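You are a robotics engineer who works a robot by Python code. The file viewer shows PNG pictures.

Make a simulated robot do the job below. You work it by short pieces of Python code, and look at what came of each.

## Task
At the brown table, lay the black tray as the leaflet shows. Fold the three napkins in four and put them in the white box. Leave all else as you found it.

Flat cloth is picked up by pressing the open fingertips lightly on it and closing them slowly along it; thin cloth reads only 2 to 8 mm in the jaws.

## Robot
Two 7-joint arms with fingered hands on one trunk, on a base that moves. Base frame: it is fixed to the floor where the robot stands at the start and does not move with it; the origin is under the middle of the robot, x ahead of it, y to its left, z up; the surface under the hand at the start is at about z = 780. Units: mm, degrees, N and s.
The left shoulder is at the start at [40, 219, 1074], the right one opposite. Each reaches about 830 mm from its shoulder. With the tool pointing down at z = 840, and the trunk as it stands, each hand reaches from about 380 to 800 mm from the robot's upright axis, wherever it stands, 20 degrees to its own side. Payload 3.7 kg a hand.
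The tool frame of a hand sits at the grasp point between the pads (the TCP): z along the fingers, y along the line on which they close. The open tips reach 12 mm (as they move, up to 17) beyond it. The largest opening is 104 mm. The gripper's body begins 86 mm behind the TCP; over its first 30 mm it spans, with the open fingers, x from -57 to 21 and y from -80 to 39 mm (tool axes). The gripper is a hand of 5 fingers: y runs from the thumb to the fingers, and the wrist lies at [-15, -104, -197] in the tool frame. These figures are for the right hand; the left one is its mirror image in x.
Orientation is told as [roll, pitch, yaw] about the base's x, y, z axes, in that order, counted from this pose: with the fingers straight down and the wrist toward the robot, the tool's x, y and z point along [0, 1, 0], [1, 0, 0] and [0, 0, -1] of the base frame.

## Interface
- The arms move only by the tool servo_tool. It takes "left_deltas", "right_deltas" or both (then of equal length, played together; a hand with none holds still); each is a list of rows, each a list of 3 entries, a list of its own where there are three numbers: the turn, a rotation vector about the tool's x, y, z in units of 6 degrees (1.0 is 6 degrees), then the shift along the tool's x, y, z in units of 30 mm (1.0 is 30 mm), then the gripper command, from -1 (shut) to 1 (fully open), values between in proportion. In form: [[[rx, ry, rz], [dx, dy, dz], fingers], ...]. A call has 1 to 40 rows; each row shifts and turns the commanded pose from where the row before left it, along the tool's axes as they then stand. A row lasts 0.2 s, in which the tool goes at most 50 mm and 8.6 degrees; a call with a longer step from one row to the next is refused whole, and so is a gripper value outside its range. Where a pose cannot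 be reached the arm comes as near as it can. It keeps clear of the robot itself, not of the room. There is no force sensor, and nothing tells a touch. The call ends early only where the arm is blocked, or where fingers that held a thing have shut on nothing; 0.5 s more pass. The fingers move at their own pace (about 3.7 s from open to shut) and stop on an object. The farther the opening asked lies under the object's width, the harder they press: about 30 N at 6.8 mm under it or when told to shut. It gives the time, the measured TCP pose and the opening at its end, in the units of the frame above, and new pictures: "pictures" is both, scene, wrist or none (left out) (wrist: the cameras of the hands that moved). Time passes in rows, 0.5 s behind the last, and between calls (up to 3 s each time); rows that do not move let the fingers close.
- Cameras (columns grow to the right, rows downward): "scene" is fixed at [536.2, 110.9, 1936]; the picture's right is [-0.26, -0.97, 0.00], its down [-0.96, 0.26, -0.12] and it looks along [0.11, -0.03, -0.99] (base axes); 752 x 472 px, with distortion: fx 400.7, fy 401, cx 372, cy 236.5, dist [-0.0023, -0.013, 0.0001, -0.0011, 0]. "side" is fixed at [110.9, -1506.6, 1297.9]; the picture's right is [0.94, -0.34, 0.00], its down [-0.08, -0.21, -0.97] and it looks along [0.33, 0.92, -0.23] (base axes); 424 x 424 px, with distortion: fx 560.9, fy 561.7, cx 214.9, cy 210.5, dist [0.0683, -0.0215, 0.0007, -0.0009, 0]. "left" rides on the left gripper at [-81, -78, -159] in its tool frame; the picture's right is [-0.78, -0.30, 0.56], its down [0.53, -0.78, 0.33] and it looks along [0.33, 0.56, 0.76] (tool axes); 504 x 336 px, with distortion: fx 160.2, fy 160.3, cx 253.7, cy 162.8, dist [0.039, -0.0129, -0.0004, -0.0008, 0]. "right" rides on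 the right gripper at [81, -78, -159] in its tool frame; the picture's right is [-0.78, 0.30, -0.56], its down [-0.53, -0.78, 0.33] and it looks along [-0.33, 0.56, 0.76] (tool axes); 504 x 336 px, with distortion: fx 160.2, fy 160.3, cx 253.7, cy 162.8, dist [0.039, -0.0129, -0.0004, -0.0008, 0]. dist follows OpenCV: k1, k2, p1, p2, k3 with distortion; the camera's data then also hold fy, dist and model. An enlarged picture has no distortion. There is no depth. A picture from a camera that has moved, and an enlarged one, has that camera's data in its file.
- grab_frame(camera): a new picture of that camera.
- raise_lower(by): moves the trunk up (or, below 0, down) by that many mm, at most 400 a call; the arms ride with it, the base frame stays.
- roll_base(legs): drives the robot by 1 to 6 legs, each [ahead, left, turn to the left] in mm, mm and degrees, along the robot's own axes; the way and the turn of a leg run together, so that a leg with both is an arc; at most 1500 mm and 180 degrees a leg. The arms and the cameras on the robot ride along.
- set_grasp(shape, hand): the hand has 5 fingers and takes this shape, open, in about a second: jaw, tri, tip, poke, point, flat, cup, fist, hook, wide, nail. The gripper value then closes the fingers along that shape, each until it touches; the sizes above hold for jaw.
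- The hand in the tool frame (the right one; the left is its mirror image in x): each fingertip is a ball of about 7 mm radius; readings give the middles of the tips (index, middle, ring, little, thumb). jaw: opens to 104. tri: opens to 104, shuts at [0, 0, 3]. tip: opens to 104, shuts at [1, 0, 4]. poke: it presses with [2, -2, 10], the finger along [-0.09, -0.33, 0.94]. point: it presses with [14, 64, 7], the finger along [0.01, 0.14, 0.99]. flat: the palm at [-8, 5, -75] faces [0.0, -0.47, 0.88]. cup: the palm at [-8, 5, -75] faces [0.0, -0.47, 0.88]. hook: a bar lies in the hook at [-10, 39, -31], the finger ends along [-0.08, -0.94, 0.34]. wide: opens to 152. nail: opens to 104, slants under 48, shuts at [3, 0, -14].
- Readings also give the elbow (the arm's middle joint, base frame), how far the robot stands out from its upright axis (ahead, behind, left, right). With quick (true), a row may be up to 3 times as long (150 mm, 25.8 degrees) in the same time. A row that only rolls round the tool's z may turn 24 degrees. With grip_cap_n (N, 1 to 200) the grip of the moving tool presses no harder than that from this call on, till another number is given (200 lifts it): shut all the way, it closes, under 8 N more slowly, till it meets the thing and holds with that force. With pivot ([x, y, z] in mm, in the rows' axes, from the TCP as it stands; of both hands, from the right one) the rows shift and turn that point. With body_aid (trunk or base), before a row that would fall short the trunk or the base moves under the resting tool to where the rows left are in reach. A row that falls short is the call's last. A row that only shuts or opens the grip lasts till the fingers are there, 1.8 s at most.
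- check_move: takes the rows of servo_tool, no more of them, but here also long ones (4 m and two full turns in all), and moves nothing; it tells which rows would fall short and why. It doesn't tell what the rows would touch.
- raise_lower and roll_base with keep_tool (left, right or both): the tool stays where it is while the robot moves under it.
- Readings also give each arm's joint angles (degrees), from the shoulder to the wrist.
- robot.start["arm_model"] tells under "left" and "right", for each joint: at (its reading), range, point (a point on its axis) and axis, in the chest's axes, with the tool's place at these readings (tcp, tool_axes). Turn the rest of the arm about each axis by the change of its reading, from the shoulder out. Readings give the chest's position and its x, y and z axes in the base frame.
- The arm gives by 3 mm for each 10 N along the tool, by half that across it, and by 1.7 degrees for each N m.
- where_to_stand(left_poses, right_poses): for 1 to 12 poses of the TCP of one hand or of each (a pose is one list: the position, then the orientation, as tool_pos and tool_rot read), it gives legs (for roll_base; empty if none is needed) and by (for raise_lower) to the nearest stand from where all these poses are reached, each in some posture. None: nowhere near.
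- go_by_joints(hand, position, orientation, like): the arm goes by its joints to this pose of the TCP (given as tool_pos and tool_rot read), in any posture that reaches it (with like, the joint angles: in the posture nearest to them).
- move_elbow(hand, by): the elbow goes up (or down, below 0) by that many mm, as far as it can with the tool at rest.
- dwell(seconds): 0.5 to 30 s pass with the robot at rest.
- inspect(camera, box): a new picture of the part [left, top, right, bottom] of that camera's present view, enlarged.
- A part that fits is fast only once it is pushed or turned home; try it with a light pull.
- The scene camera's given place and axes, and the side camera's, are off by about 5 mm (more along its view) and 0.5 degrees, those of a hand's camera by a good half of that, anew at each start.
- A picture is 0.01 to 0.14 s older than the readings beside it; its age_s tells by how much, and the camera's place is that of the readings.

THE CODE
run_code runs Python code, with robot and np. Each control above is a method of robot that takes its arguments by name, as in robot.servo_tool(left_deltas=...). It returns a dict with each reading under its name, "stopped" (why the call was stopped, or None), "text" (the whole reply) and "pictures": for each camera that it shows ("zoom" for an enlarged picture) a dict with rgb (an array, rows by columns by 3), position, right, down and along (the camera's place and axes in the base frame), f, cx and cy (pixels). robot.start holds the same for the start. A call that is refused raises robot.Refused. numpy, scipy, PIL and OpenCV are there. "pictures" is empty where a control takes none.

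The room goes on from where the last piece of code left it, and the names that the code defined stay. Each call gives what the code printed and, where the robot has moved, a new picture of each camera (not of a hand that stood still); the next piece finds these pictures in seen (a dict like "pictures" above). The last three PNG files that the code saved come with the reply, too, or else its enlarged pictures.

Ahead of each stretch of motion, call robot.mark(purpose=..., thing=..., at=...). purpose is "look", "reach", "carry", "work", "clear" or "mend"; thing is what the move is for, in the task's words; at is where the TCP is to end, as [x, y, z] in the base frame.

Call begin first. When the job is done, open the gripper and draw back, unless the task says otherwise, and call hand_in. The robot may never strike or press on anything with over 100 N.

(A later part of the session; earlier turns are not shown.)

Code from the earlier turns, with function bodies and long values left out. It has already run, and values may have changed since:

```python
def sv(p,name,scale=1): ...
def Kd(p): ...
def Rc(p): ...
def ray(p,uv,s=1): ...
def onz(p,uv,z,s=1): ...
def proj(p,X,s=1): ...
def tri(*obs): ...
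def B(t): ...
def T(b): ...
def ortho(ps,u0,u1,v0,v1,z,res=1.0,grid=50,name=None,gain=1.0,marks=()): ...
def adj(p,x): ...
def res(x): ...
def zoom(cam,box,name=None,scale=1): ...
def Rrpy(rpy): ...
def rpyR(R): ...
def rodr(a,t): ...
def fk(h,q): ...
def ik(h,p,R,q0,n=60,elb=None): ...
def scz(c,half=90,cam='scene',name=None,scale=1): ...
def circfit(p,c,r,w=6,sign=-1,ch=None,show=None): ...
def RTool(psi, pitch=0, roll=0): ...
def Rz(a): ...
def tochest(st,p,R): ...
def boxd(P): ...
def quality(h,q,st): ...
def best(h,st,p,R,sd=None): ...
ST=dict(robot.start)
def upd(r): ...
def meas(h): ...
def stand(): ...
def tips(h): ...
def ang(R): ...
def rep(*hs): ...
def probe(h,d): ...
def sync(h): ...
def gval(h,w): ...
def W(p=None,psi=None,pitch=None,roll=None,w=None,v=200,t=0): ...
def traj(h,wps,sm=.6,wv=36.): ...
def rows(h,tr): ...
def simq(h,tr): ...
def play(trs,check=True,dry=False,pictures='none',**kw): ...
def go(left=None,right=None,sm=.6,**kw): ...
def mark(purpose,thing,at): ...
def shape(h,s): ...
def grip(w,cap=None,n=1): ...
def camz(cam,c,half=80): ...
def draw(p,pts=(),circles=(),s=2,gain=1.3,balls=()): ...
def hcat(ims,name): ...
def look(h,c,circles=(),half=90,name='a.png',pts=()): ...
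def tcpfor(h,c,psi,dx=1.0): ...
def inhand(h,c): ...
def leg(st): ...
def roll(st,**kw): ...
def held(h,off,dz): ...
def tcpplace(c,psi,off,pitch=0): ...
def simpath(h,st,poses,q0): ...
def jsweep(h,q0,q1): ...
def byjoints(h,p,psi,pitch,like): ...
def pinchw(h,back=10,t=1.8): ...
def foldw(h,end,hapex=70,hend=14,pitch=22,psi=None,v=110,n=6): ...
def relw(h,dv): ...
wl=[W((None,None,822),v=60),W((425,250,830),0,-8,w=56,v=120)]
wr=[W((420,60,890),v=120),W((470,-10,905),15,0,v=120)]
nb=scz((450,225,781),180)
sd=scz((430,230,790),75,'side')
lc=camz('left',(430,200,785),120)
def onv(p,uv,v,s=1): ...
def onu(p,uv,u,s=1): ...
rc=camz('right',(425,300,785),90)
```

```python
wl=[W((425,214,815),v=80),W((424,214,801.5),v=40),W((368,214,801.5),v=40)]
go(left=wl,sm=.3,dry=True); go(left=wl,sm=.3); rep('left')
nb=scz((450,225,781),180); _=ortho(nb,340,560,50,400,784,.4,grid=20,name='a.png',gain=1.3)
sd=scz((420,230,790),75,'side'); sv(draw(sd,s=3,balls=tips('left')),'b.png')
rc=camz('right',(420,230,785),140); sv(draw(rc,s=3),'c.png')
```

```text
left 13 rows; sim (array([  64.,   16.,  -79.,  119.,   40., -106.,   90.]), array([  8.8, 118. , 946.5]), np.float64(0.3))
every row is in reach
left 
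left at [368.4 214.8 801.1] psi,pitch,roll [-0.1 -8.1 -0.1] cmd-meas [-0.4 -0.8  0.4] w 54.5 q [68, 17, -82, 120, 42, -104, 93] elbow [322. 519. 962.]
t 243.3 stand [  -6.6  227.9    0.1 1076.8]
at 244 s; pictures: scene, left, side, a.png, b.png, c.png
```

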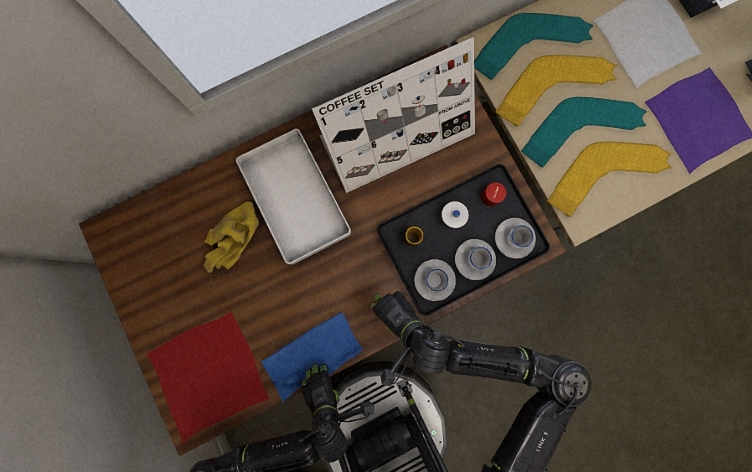

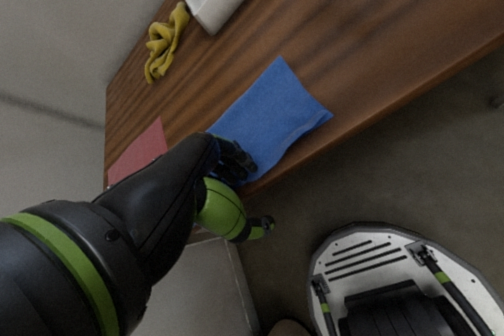

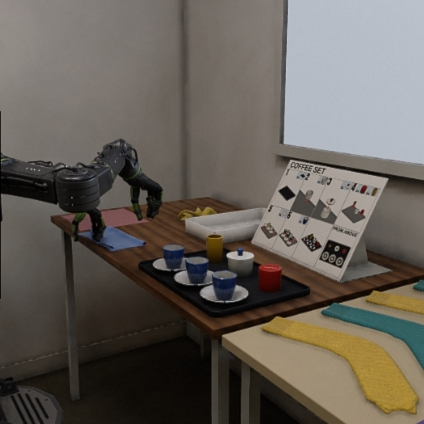

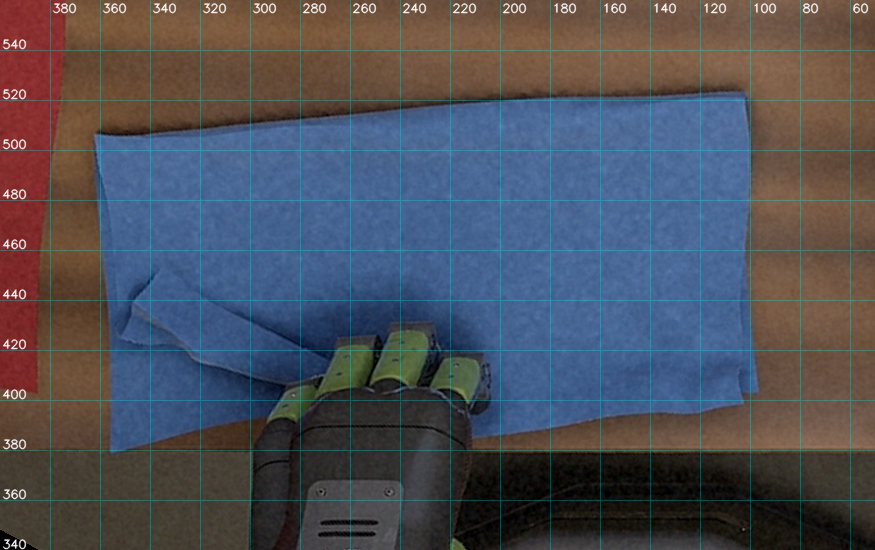

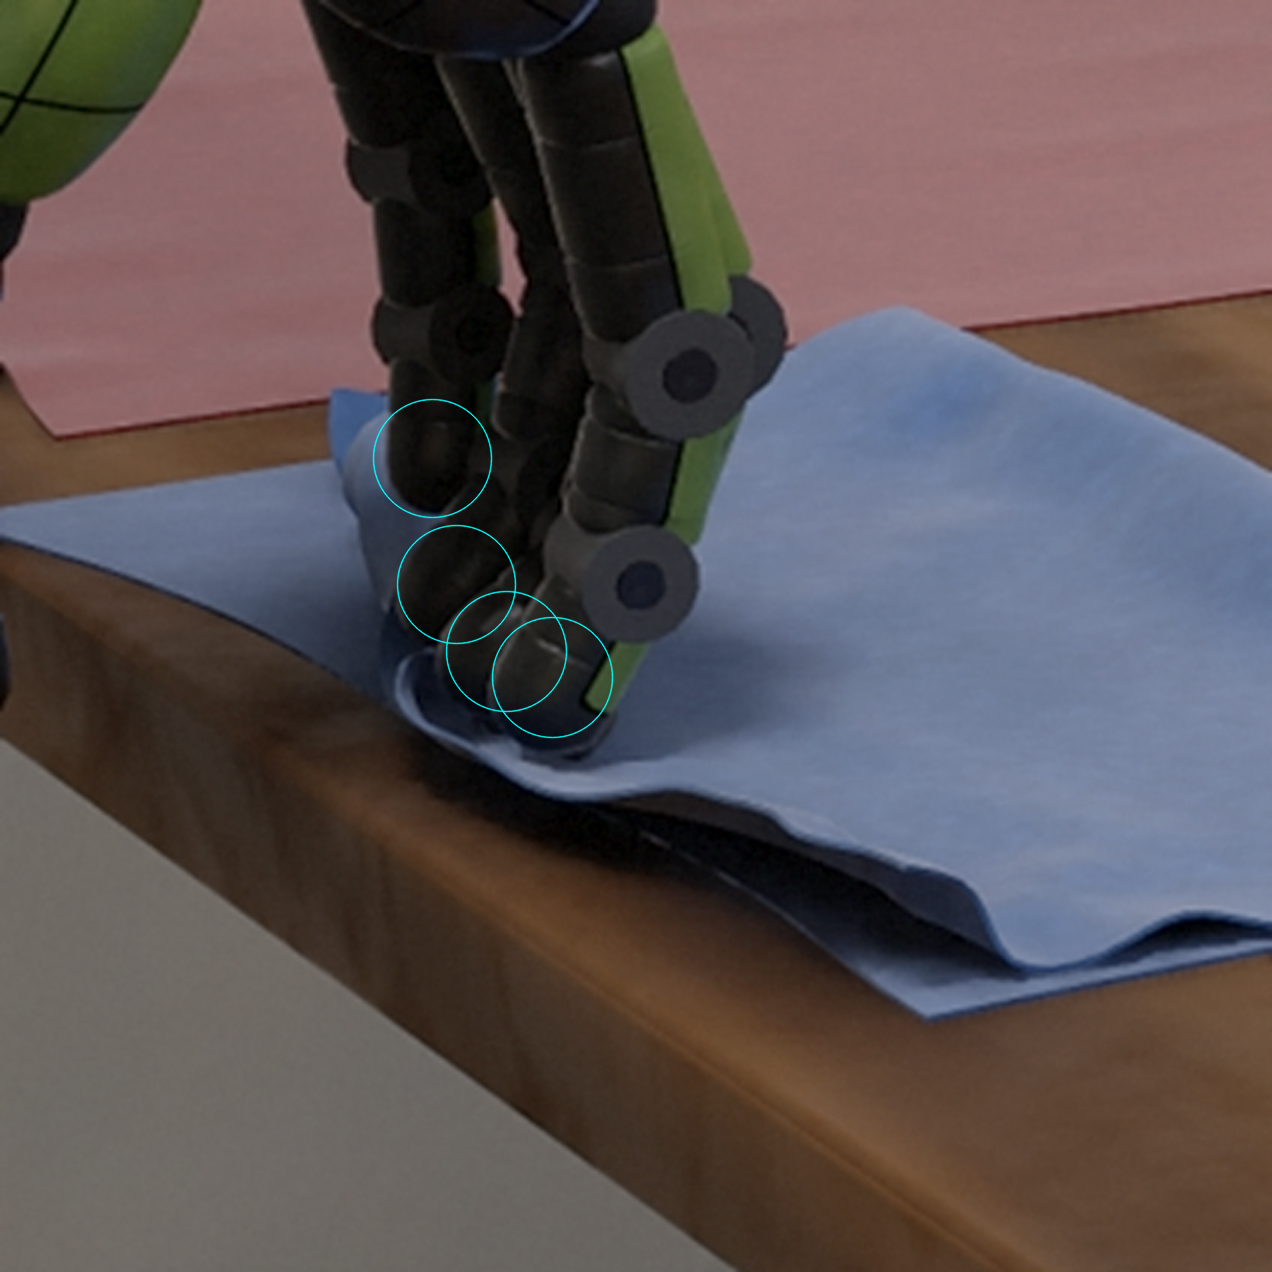

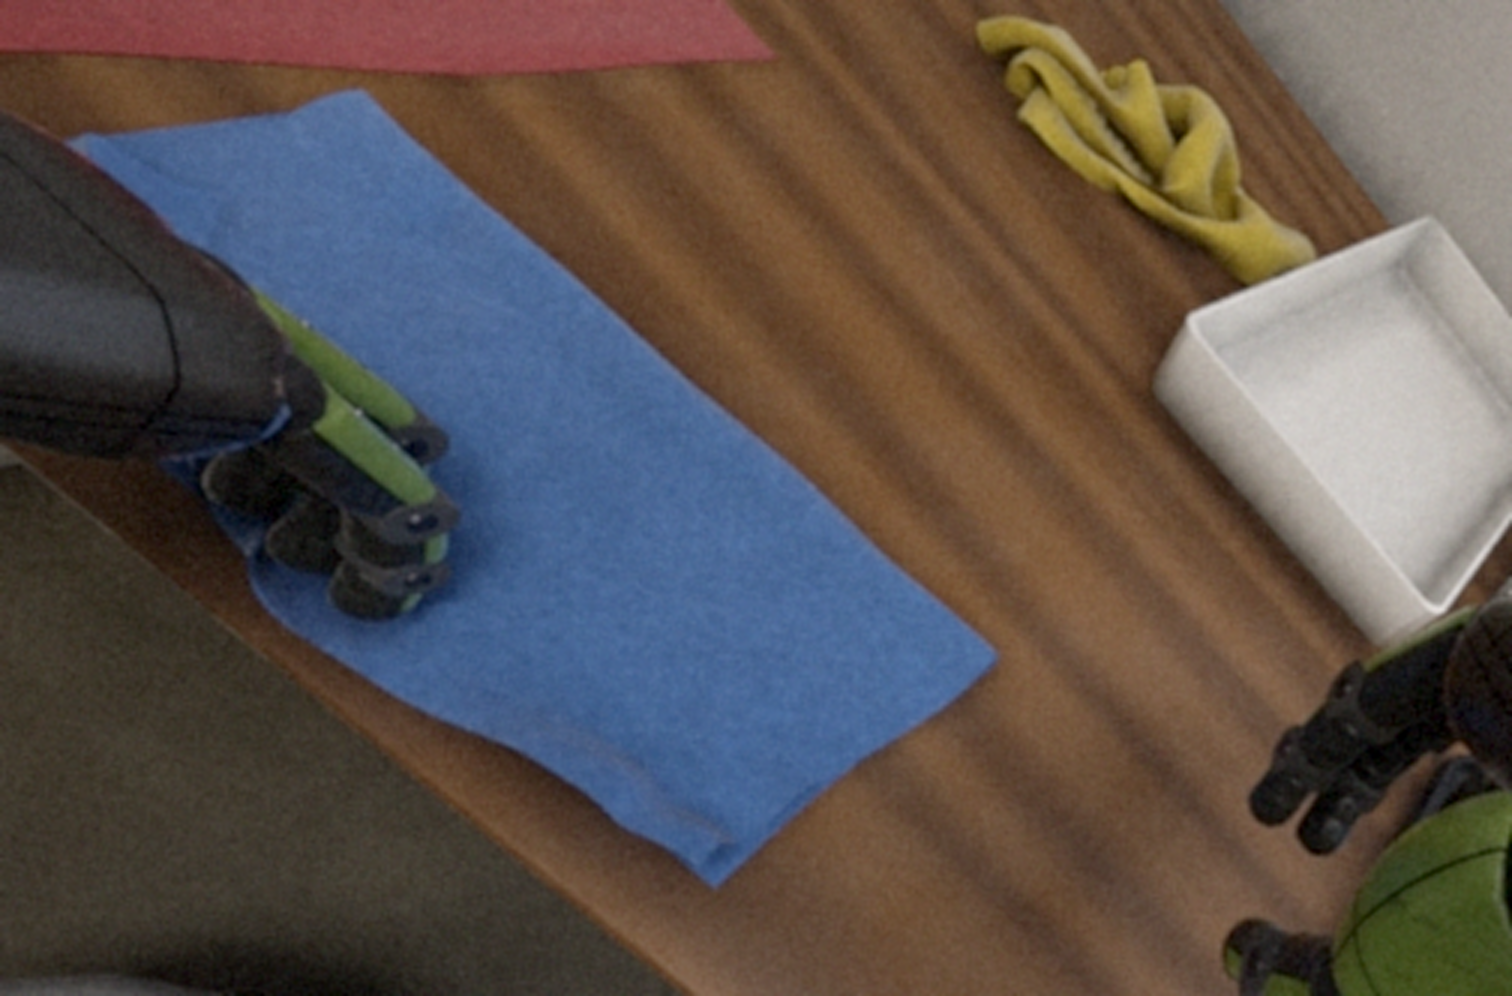

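```python
mark('mend','blue napkin',(376,345,802))
wl=[W((371,265,801.5),v=45),W((380,310,801.5),v=45),W((372,345,801.5),v=45)]
go(left=wl,sm=.3,dry=True); go(left=wl,sm=.3); rep('left')
nb=scz((450,225,781),180); _=ortho(nb,340,560,50,400,784,.4,grid=20,name='a.png',gain=1.3)
sd=scz((420,300,790),75,'side'); sv(draw(sd,s=3,balls=tips('left')),'b.png')
lc=camz('left',(420,320,785),80); sv(draw(lc,s=3),'c.png')
```

```text
left 17 rows; sim (array([ 66.,  43., -80., 132.,  44., -94.,  83.]), array([ 11.4, 121.9, 963.5]), np.float64(0.1))
every row is in reach
left 
left at [372.1 346.1 800.9] psi,pitch,roll [-0.1 -8.  -0.2] cmd-meas [-0.1 -1.1  0.6] w 54.5 q [66, 44, -79, 133, 44, -94, 84] elbow [257. 651. 981.]
t 247.2 stand [  -6.6  227.9    0.1 1075.5]
at 247 s; pictures: scene, left, side, a.png, b.png, c.png
```

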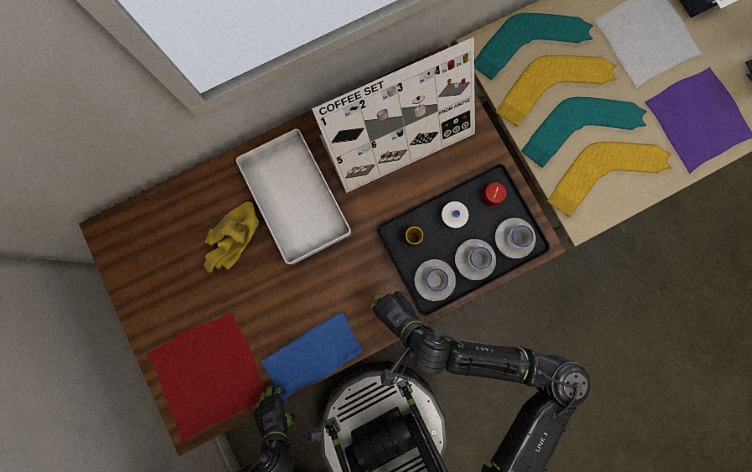

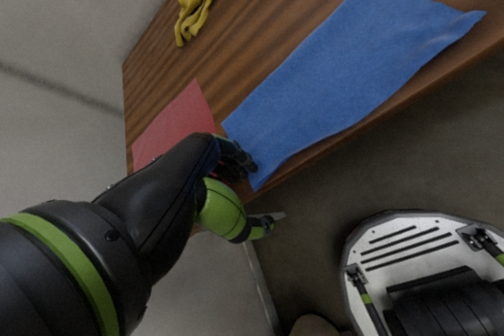

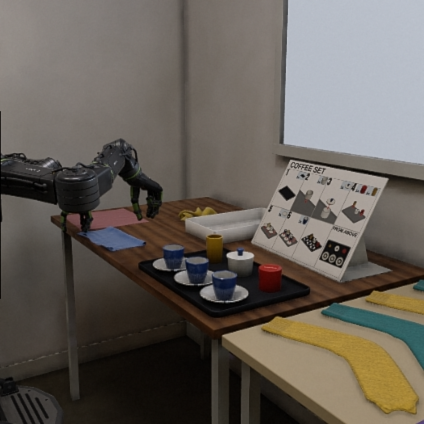

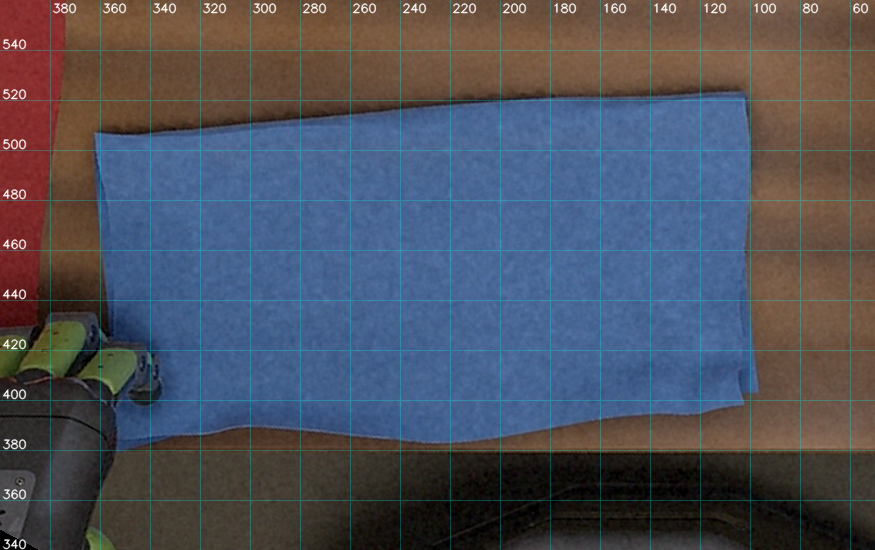

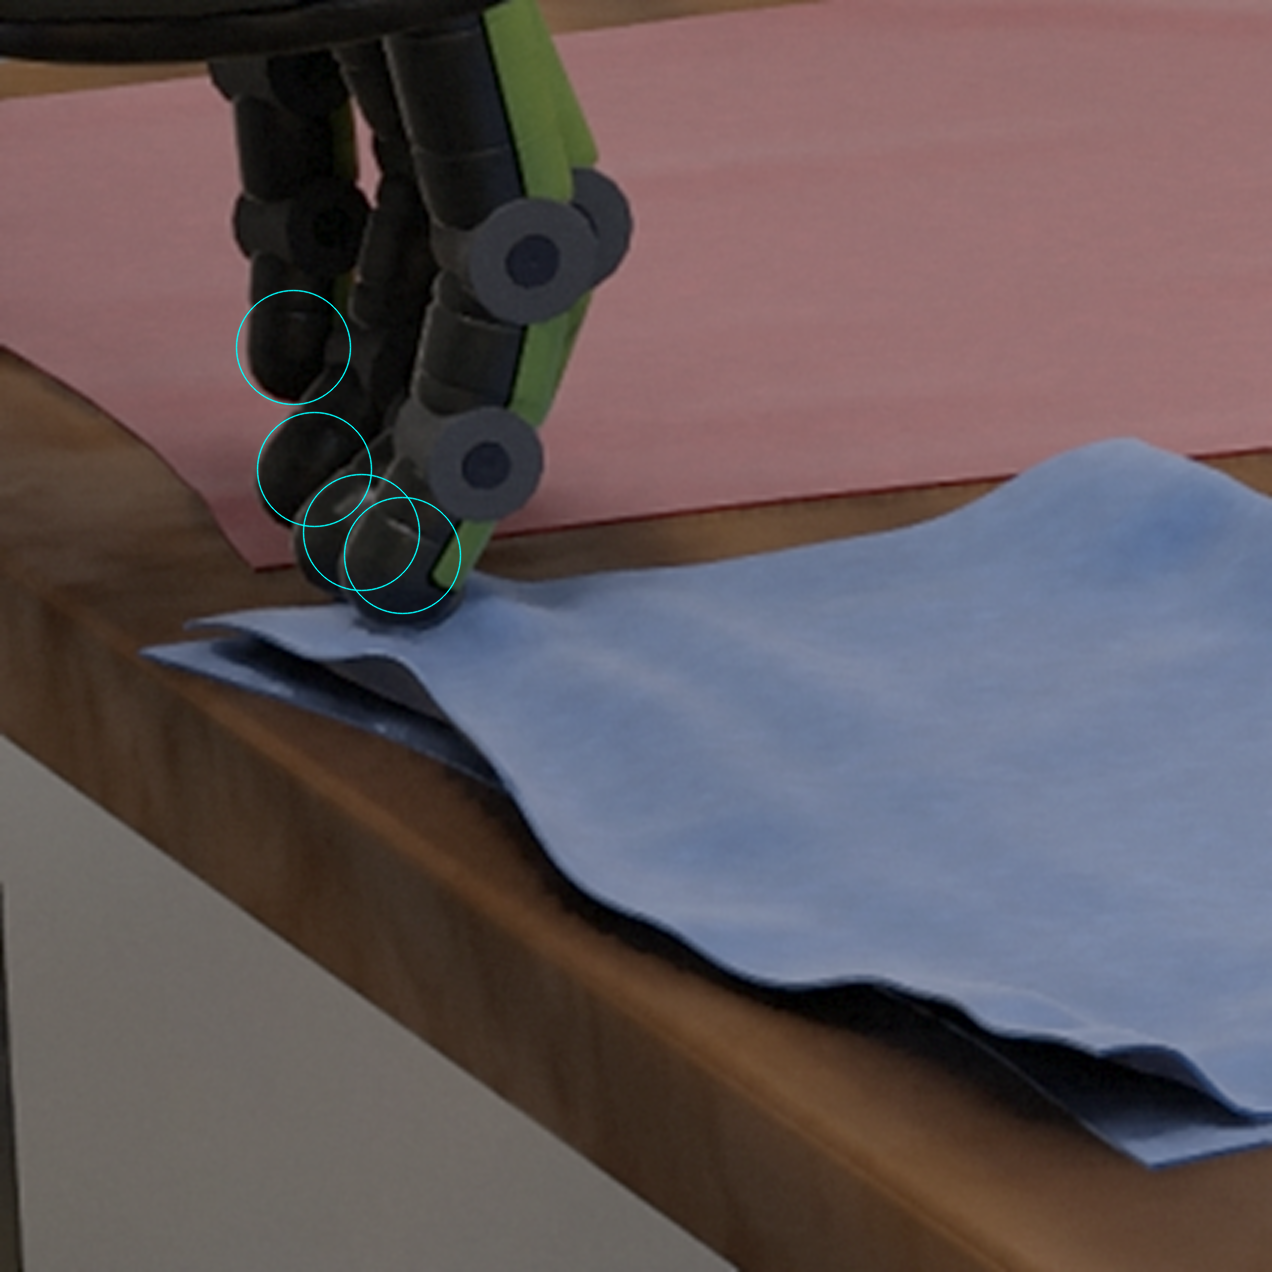

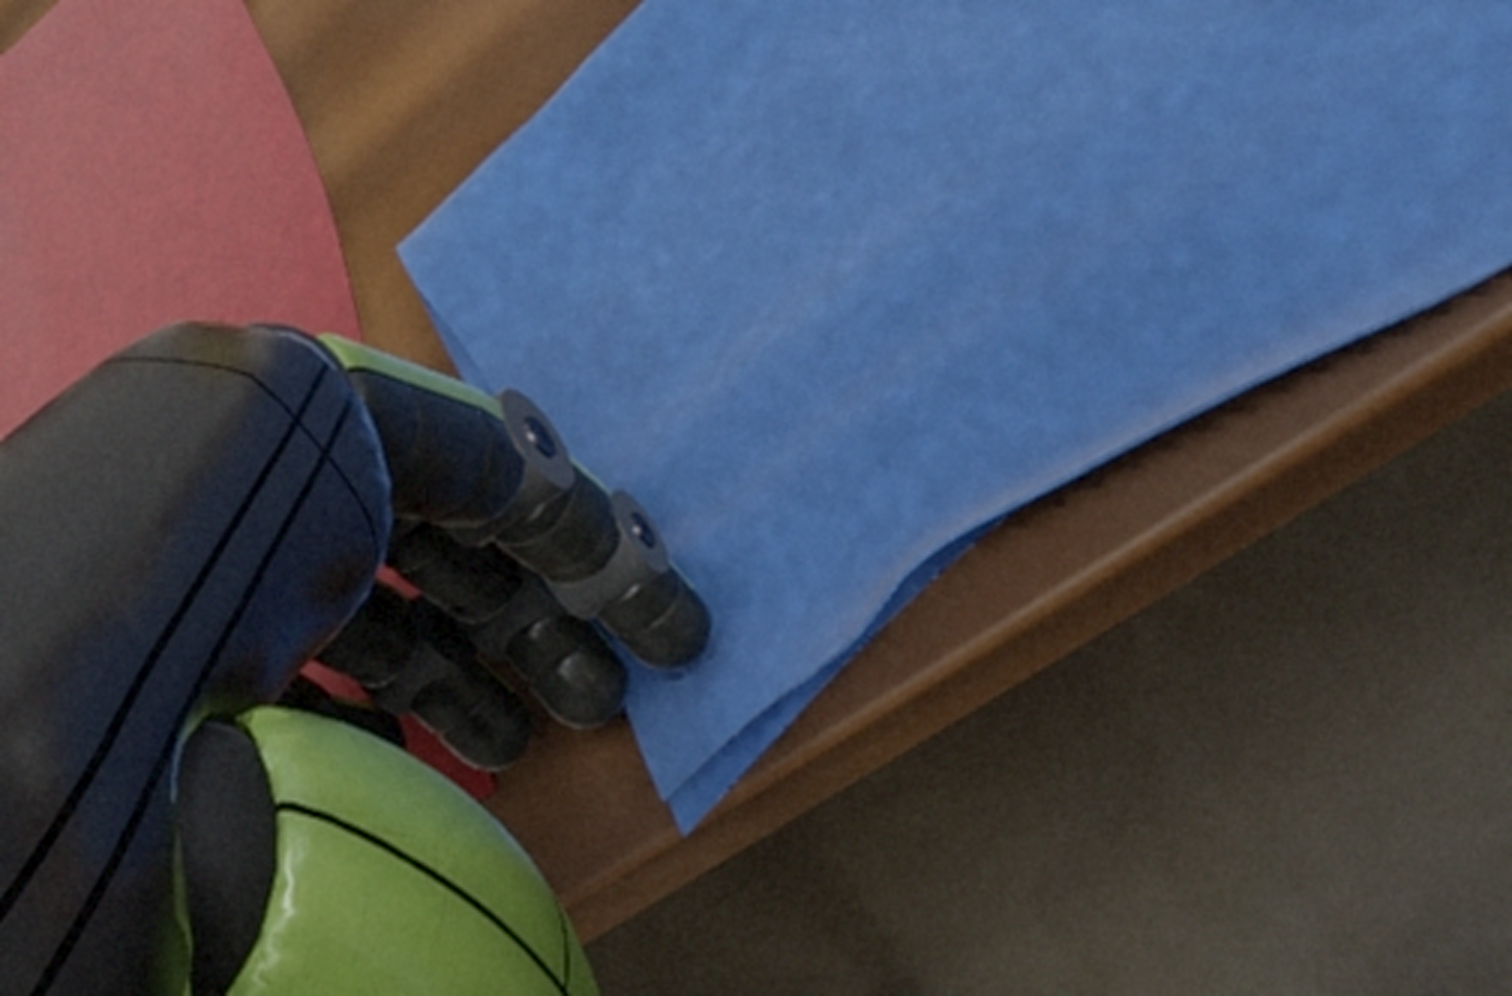

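```python
mark('reach','blue napkin',(446,353,793))
wl=[W((378,348,822),v=60),W((446,353,818),2,2,w=32,v=90),W((446,353,793),v=35)]
go(left=wl,sm=.3,dry=True); go(left=wl,sm=.3); rep('left'); print(ST['left_fingertips'])
a2,b2=look('left',(446,345,790),half=65,name='b.png')
```

```text
left 11 rows; sim (array([ 65.,  43., -81., 123.,  32., -86.,  81.]), array([ 12. , 164.5, 977.8]), np.float64(0.2))
every row is in reach
left 
left at [446.6 353.8 794.8] psi,pitch,roll [2.  2.  0.1] cmd-meas [-0.6 -0.8 -1.8] w 33.2 q [66, 43, -81, 124, 32, -87, 81] elbow [259. 649. 978.]
t 250.0 stand [  -6.6  227.9    0.1 1076.1]
[[-6.3, 22.7, 3.9], [10.5, 22.5, 3.9], [27.0, 23.7, 0.0], [43.1, 26.2, -12.6], [-0.4, -24.4, 3.1]]
at 250 s; pictures: scene, left, side, b.png
```

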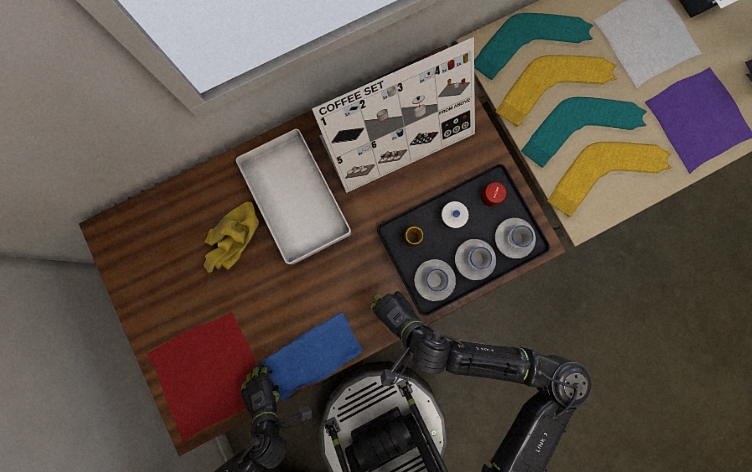

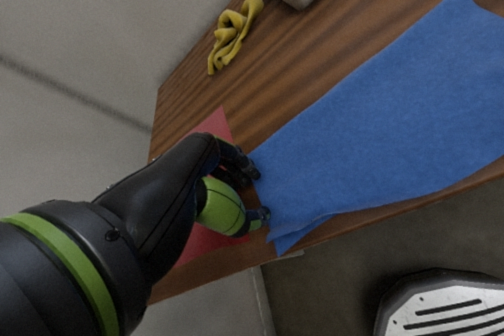

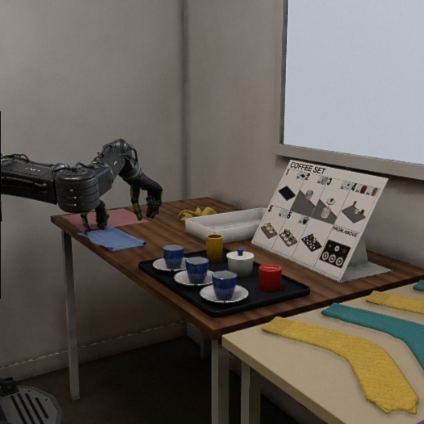

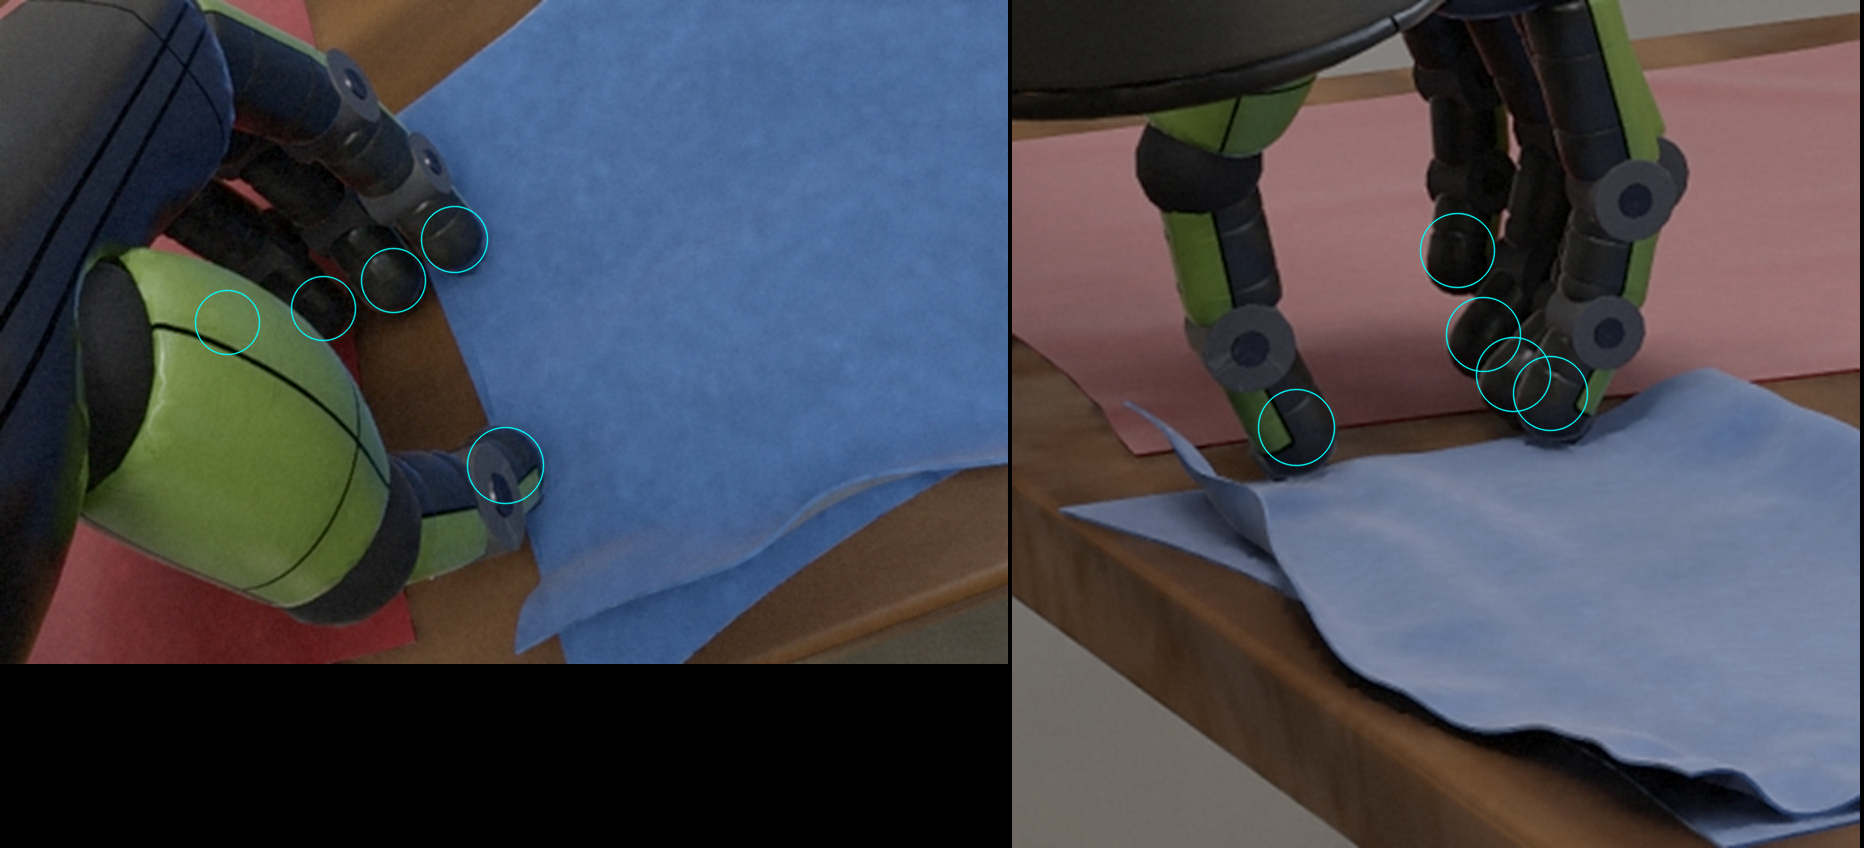

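```python
mark('work','blue napkin',(446,348,815))
go(left=[W((446,352,800),t=.3),W((446,348,799),t=.3),W((446,348,792.5),t=.4)],sm=.2); rep('left')
go(left=pinchw('left',0),sm=.2,grip_cap_n=14); rep('left'); print(ST['left_fingertips'])
a2,b2=look('left',(446,345,790),half=65,name='a.png')
go(left=[W((447,341,820),v=40)],sm=.3); rep('left'); print(ST['left_fingertips'])
a2,b2=look('left',(446,335,800),half=80,name='b.png')
```

```text
left at [446.7 348.5 795.2] psi,pitch,roll [2.  2.  0.1] cmd-meas [-0.7 -0.5 -2.7] w 33.5 q [65, 42, -80, 124, 32, -88, 81] elbow [262. 644. 976.]
t 251.6 stand [  -6.6  227.9    0.1 1076.1]
left at [446.7 348.7 794.5] psi,pitch,roll [2.1 2.2 0.1] cmd-meas [-0.7 -0.7 -2. ] w 5.7 q [65, 42, -81, 124, 32, -88, 81] elbow [261. 644. 976.]
t 255.4 stand [  -6.6  227.9    0.1 1076. ]
[[-5.3, 11.1, 4.7], [11.0, 6.3, 1.8], [28.1, 7.3, -0.1], [42.7, 8.4, -11.8], [-0.1, -0.5, 0.4]]
left at [447.6 341.4 819.7] psi,pitch,roll [2.1 2.1 0.2] cmd-meas [-0.6 -0.4  0.3] w 3.0 q [69, 41, -80, 125, 36, -91, 81] elbow [272. 638. 989.]
t 257.0 stand [  -6.6  227.9    0.1 1076.4]
[[-4.6, 10.4, 3.8], [11.0, 6.3, 1.8], [27.9, 4.4, 0.0], [41.7, 6.6, -11.9], [1.1, 1.0, -0.8]]
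at 257 s; pictures: scene, left, side, a.png, b.png
```

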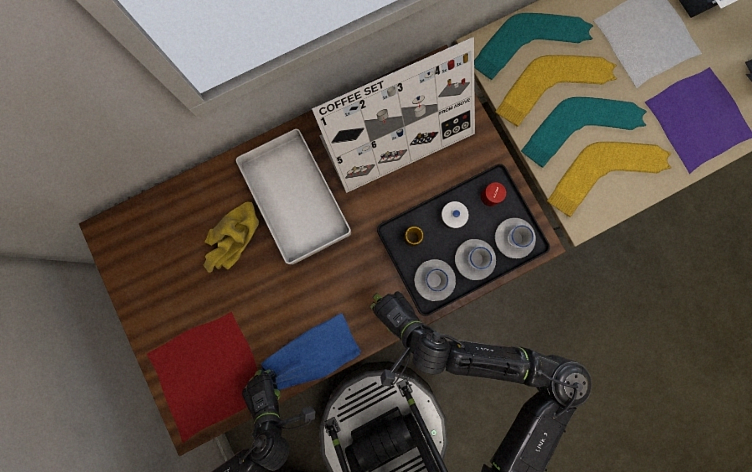

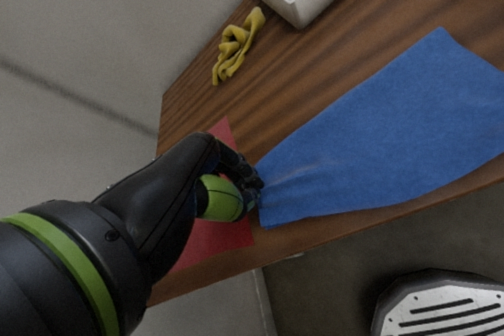

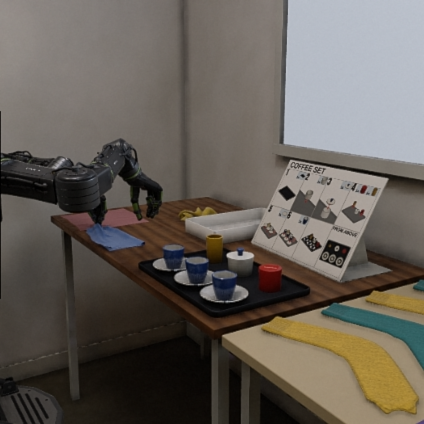

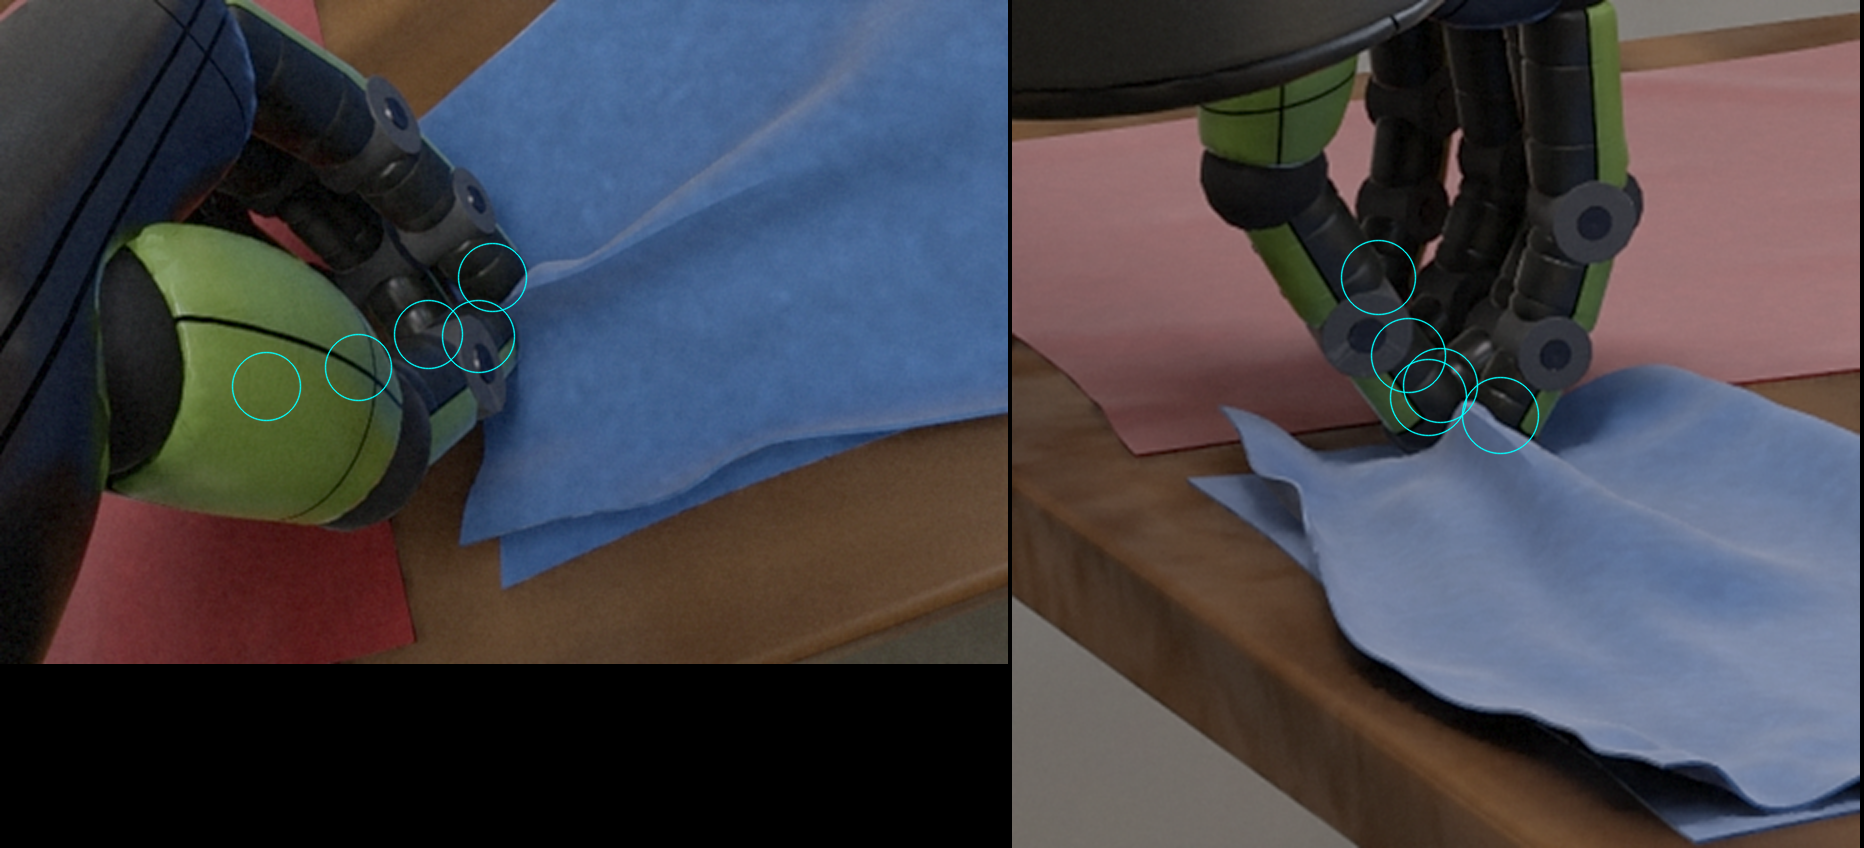

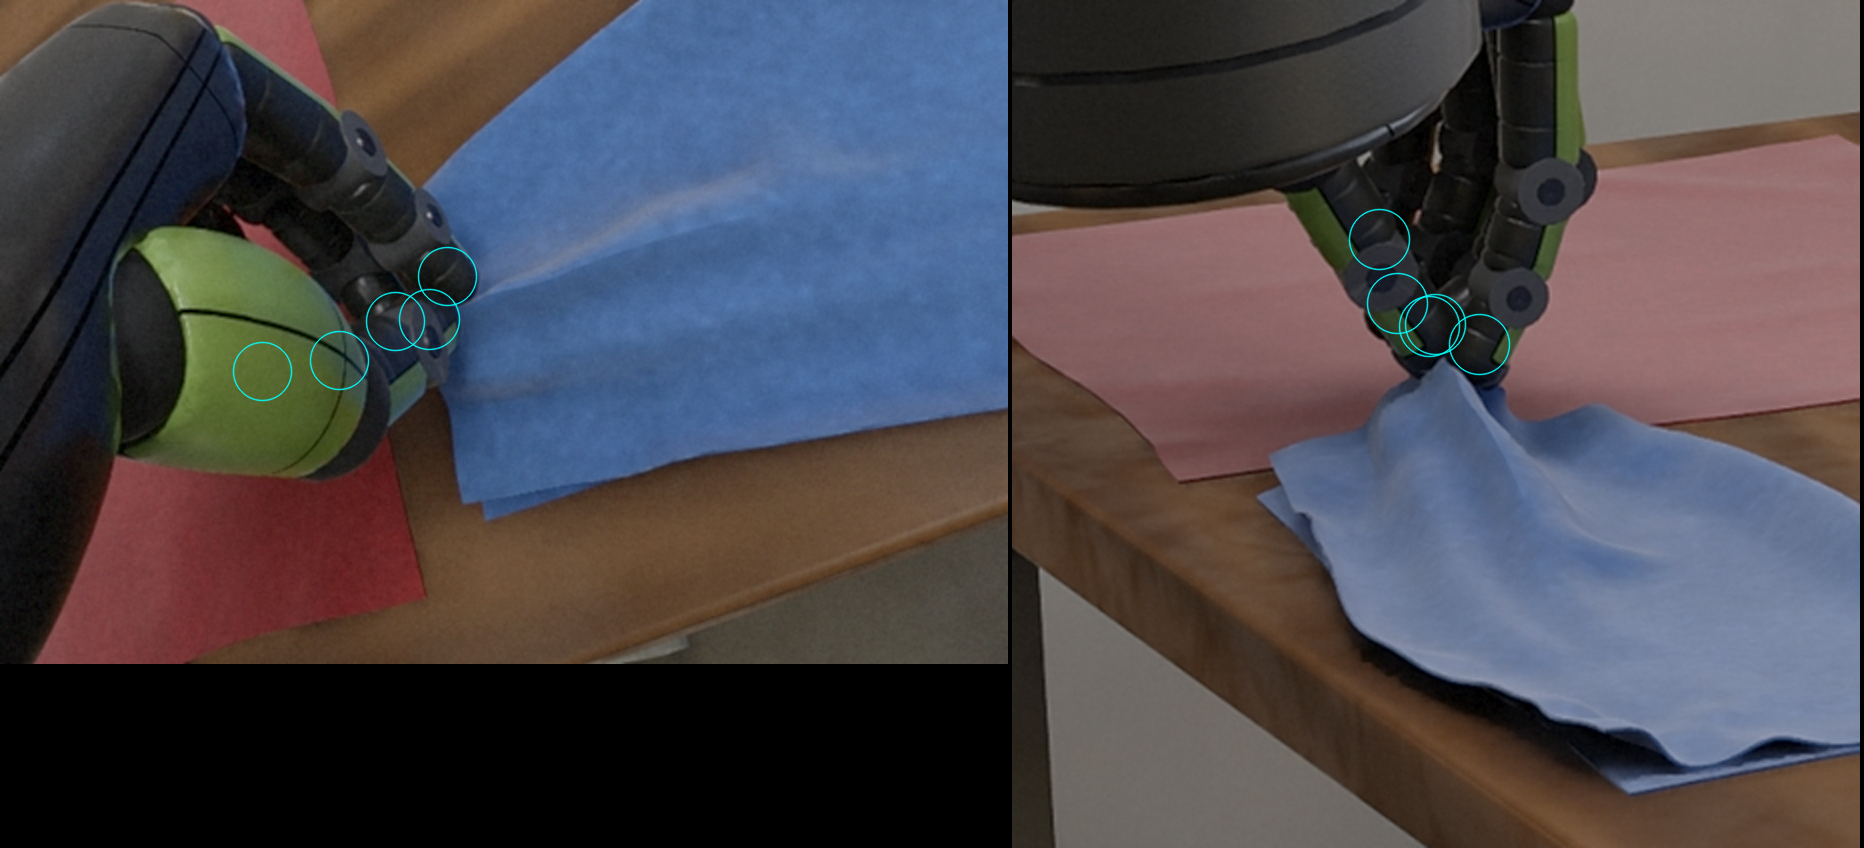

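```python
rep('left','right')
nb=scz((450,225,781),200)
sv(nb['rgb'],'a.png')
ortho(nb,340,560,50,420,784,.4,grid=20,name='b.png',gain=1.3)
```

```text
left at [447.6 341.4 819.7] psi,pitch,roll [2.1 2.1 0.2] cmd-meas [-0.6 -0.4  0.3] w 3.0 q [69, 41, -80, 125, 36, -91, 81] elbow [272. 638. 989.]
right at [469.7  -9.7 904.5] psi,pitch,roll [15.1 -0.  -0.1] cmd-meas [ 0.3 -0.3  0.5] w 22.1 q [80, 65, -73, 119, 67, -70, 41] elbow [ 184. -272. 1056.]
t 257.0 stand [  -6.6  227.9    0.1 1076.4]
at 258 s; pictures: a.png, b.png
```

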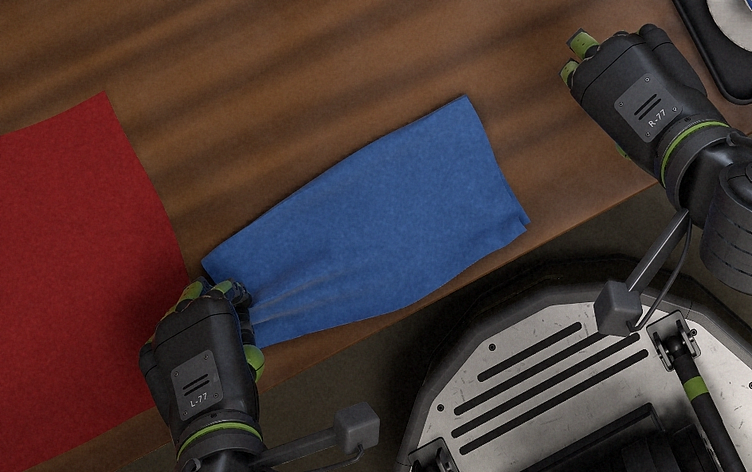

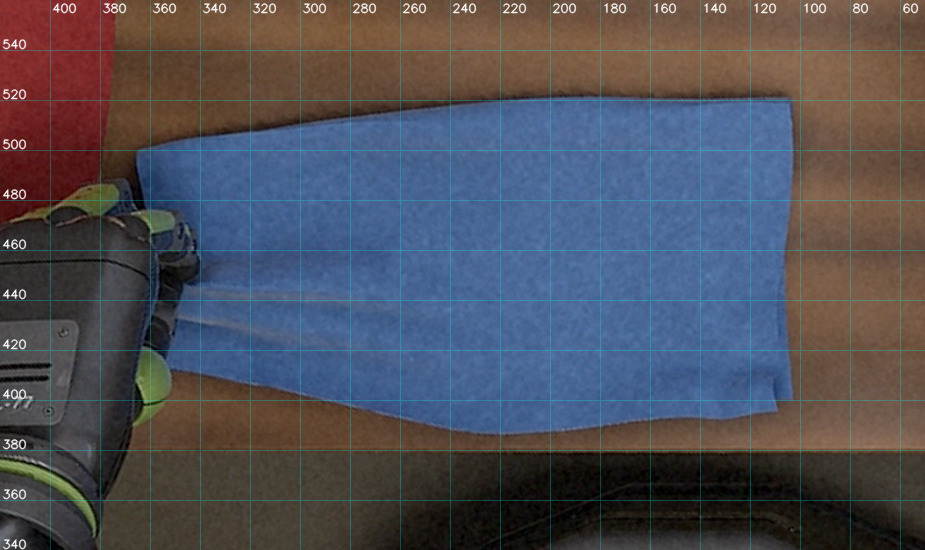

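```python
print(RTool(0,0,25).round(2))
look('left',(447,330,805),half=90,name='a.png')
Lw=[W((450,300,850),roll=5,v=110),W((454,235,872),roll=12,v=110),W((458,165,868),roll=20,v=110),W((461,110,842),roll=25,v=100)]
Rw=[W((470,-170,950),psi=5,v=130)]
try: go(left=Lw,right=Rw,dry=True)
except Exception as e: print(e)
```

```text
[[ 0.   1.   0. ]
 [ 0.9  0.   0.4]
 [ 0.4  0.  -0.9]]
left 15 rows; sim (array([  81.,  -18.,  -91.,   70.,   40., -109.,   75.]), array([  3. ,  79.5, 990.2]), np.float64(0.3))
right 15 rows; sim (array([ 83.,  80., -69., 107.,  79., -70.,  22.]), array([  25.5,  201.3, 1056. ]), np.float64(0.2))
every row is in reach
left
at 258 s; pictures: scene, side, a.png
```

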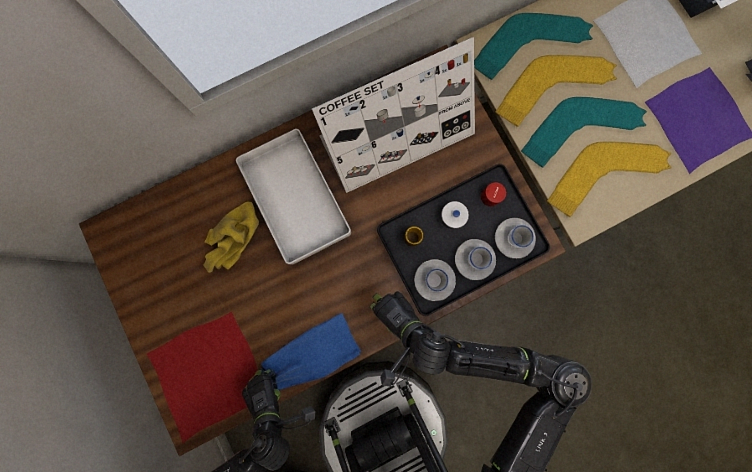

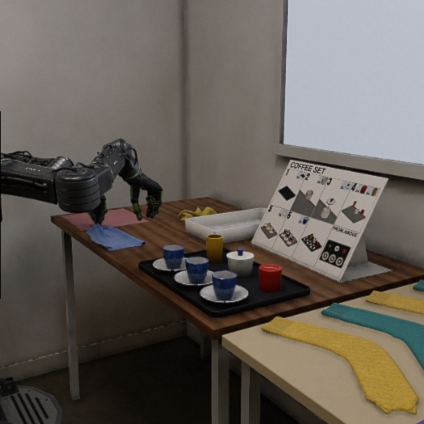

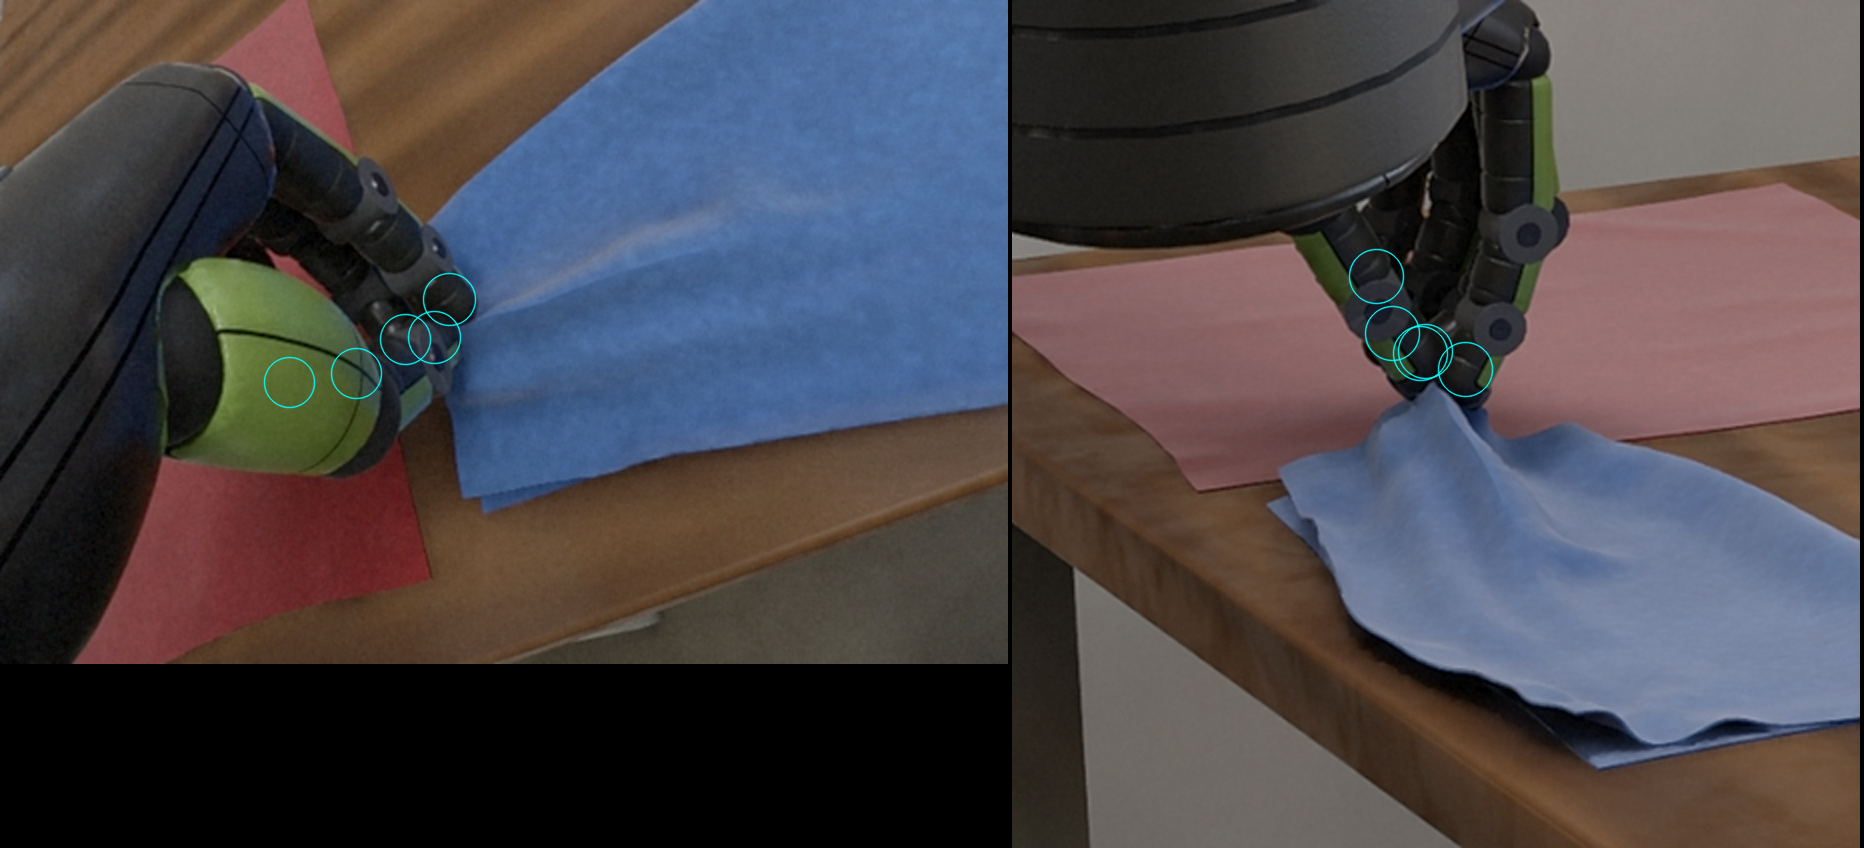

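```python
mark('work','blue napkin, second fold',(461,108,805))
go(left=[W((450,305,852),roll=4,v=100),W((454,240,880),roll=12,v=100)],right=[W((470,-160,945),psi=8,v=130)])
rep('left','right')
look('left',(450,250,825),half=120,name='a.png')
nb=scz((450,225,781),200)
ortho(nb,340,560,50,420,784,.4,grid=20,name='b.png',gain=1.3)
```

```text
left at [454.5 240.8 879.2] psi,pitch,roll [ 2.1  2.1 12. ] cmd-meas [-0.5 -0.8  0.8] w 3.0 q [87, 15, -88, 109, 48, -106, 87] elbow [ 346.  506. 1062.]
right at [ 469.7 -160.   944.7] psi,pitch,roll [ 7.9 -0.1  0.3] cmd-meas [ 0.3 -0.   0.3] w 22.1 q [81, 80, -68, 108, 80, -68, 21] elbow [ 105. -302. 1075.]
t 260.5 stand [  -6.6  227.9    0.1 1078.8]
at 261 s; pictures: scene, right, left, side, a.png, b.png
```

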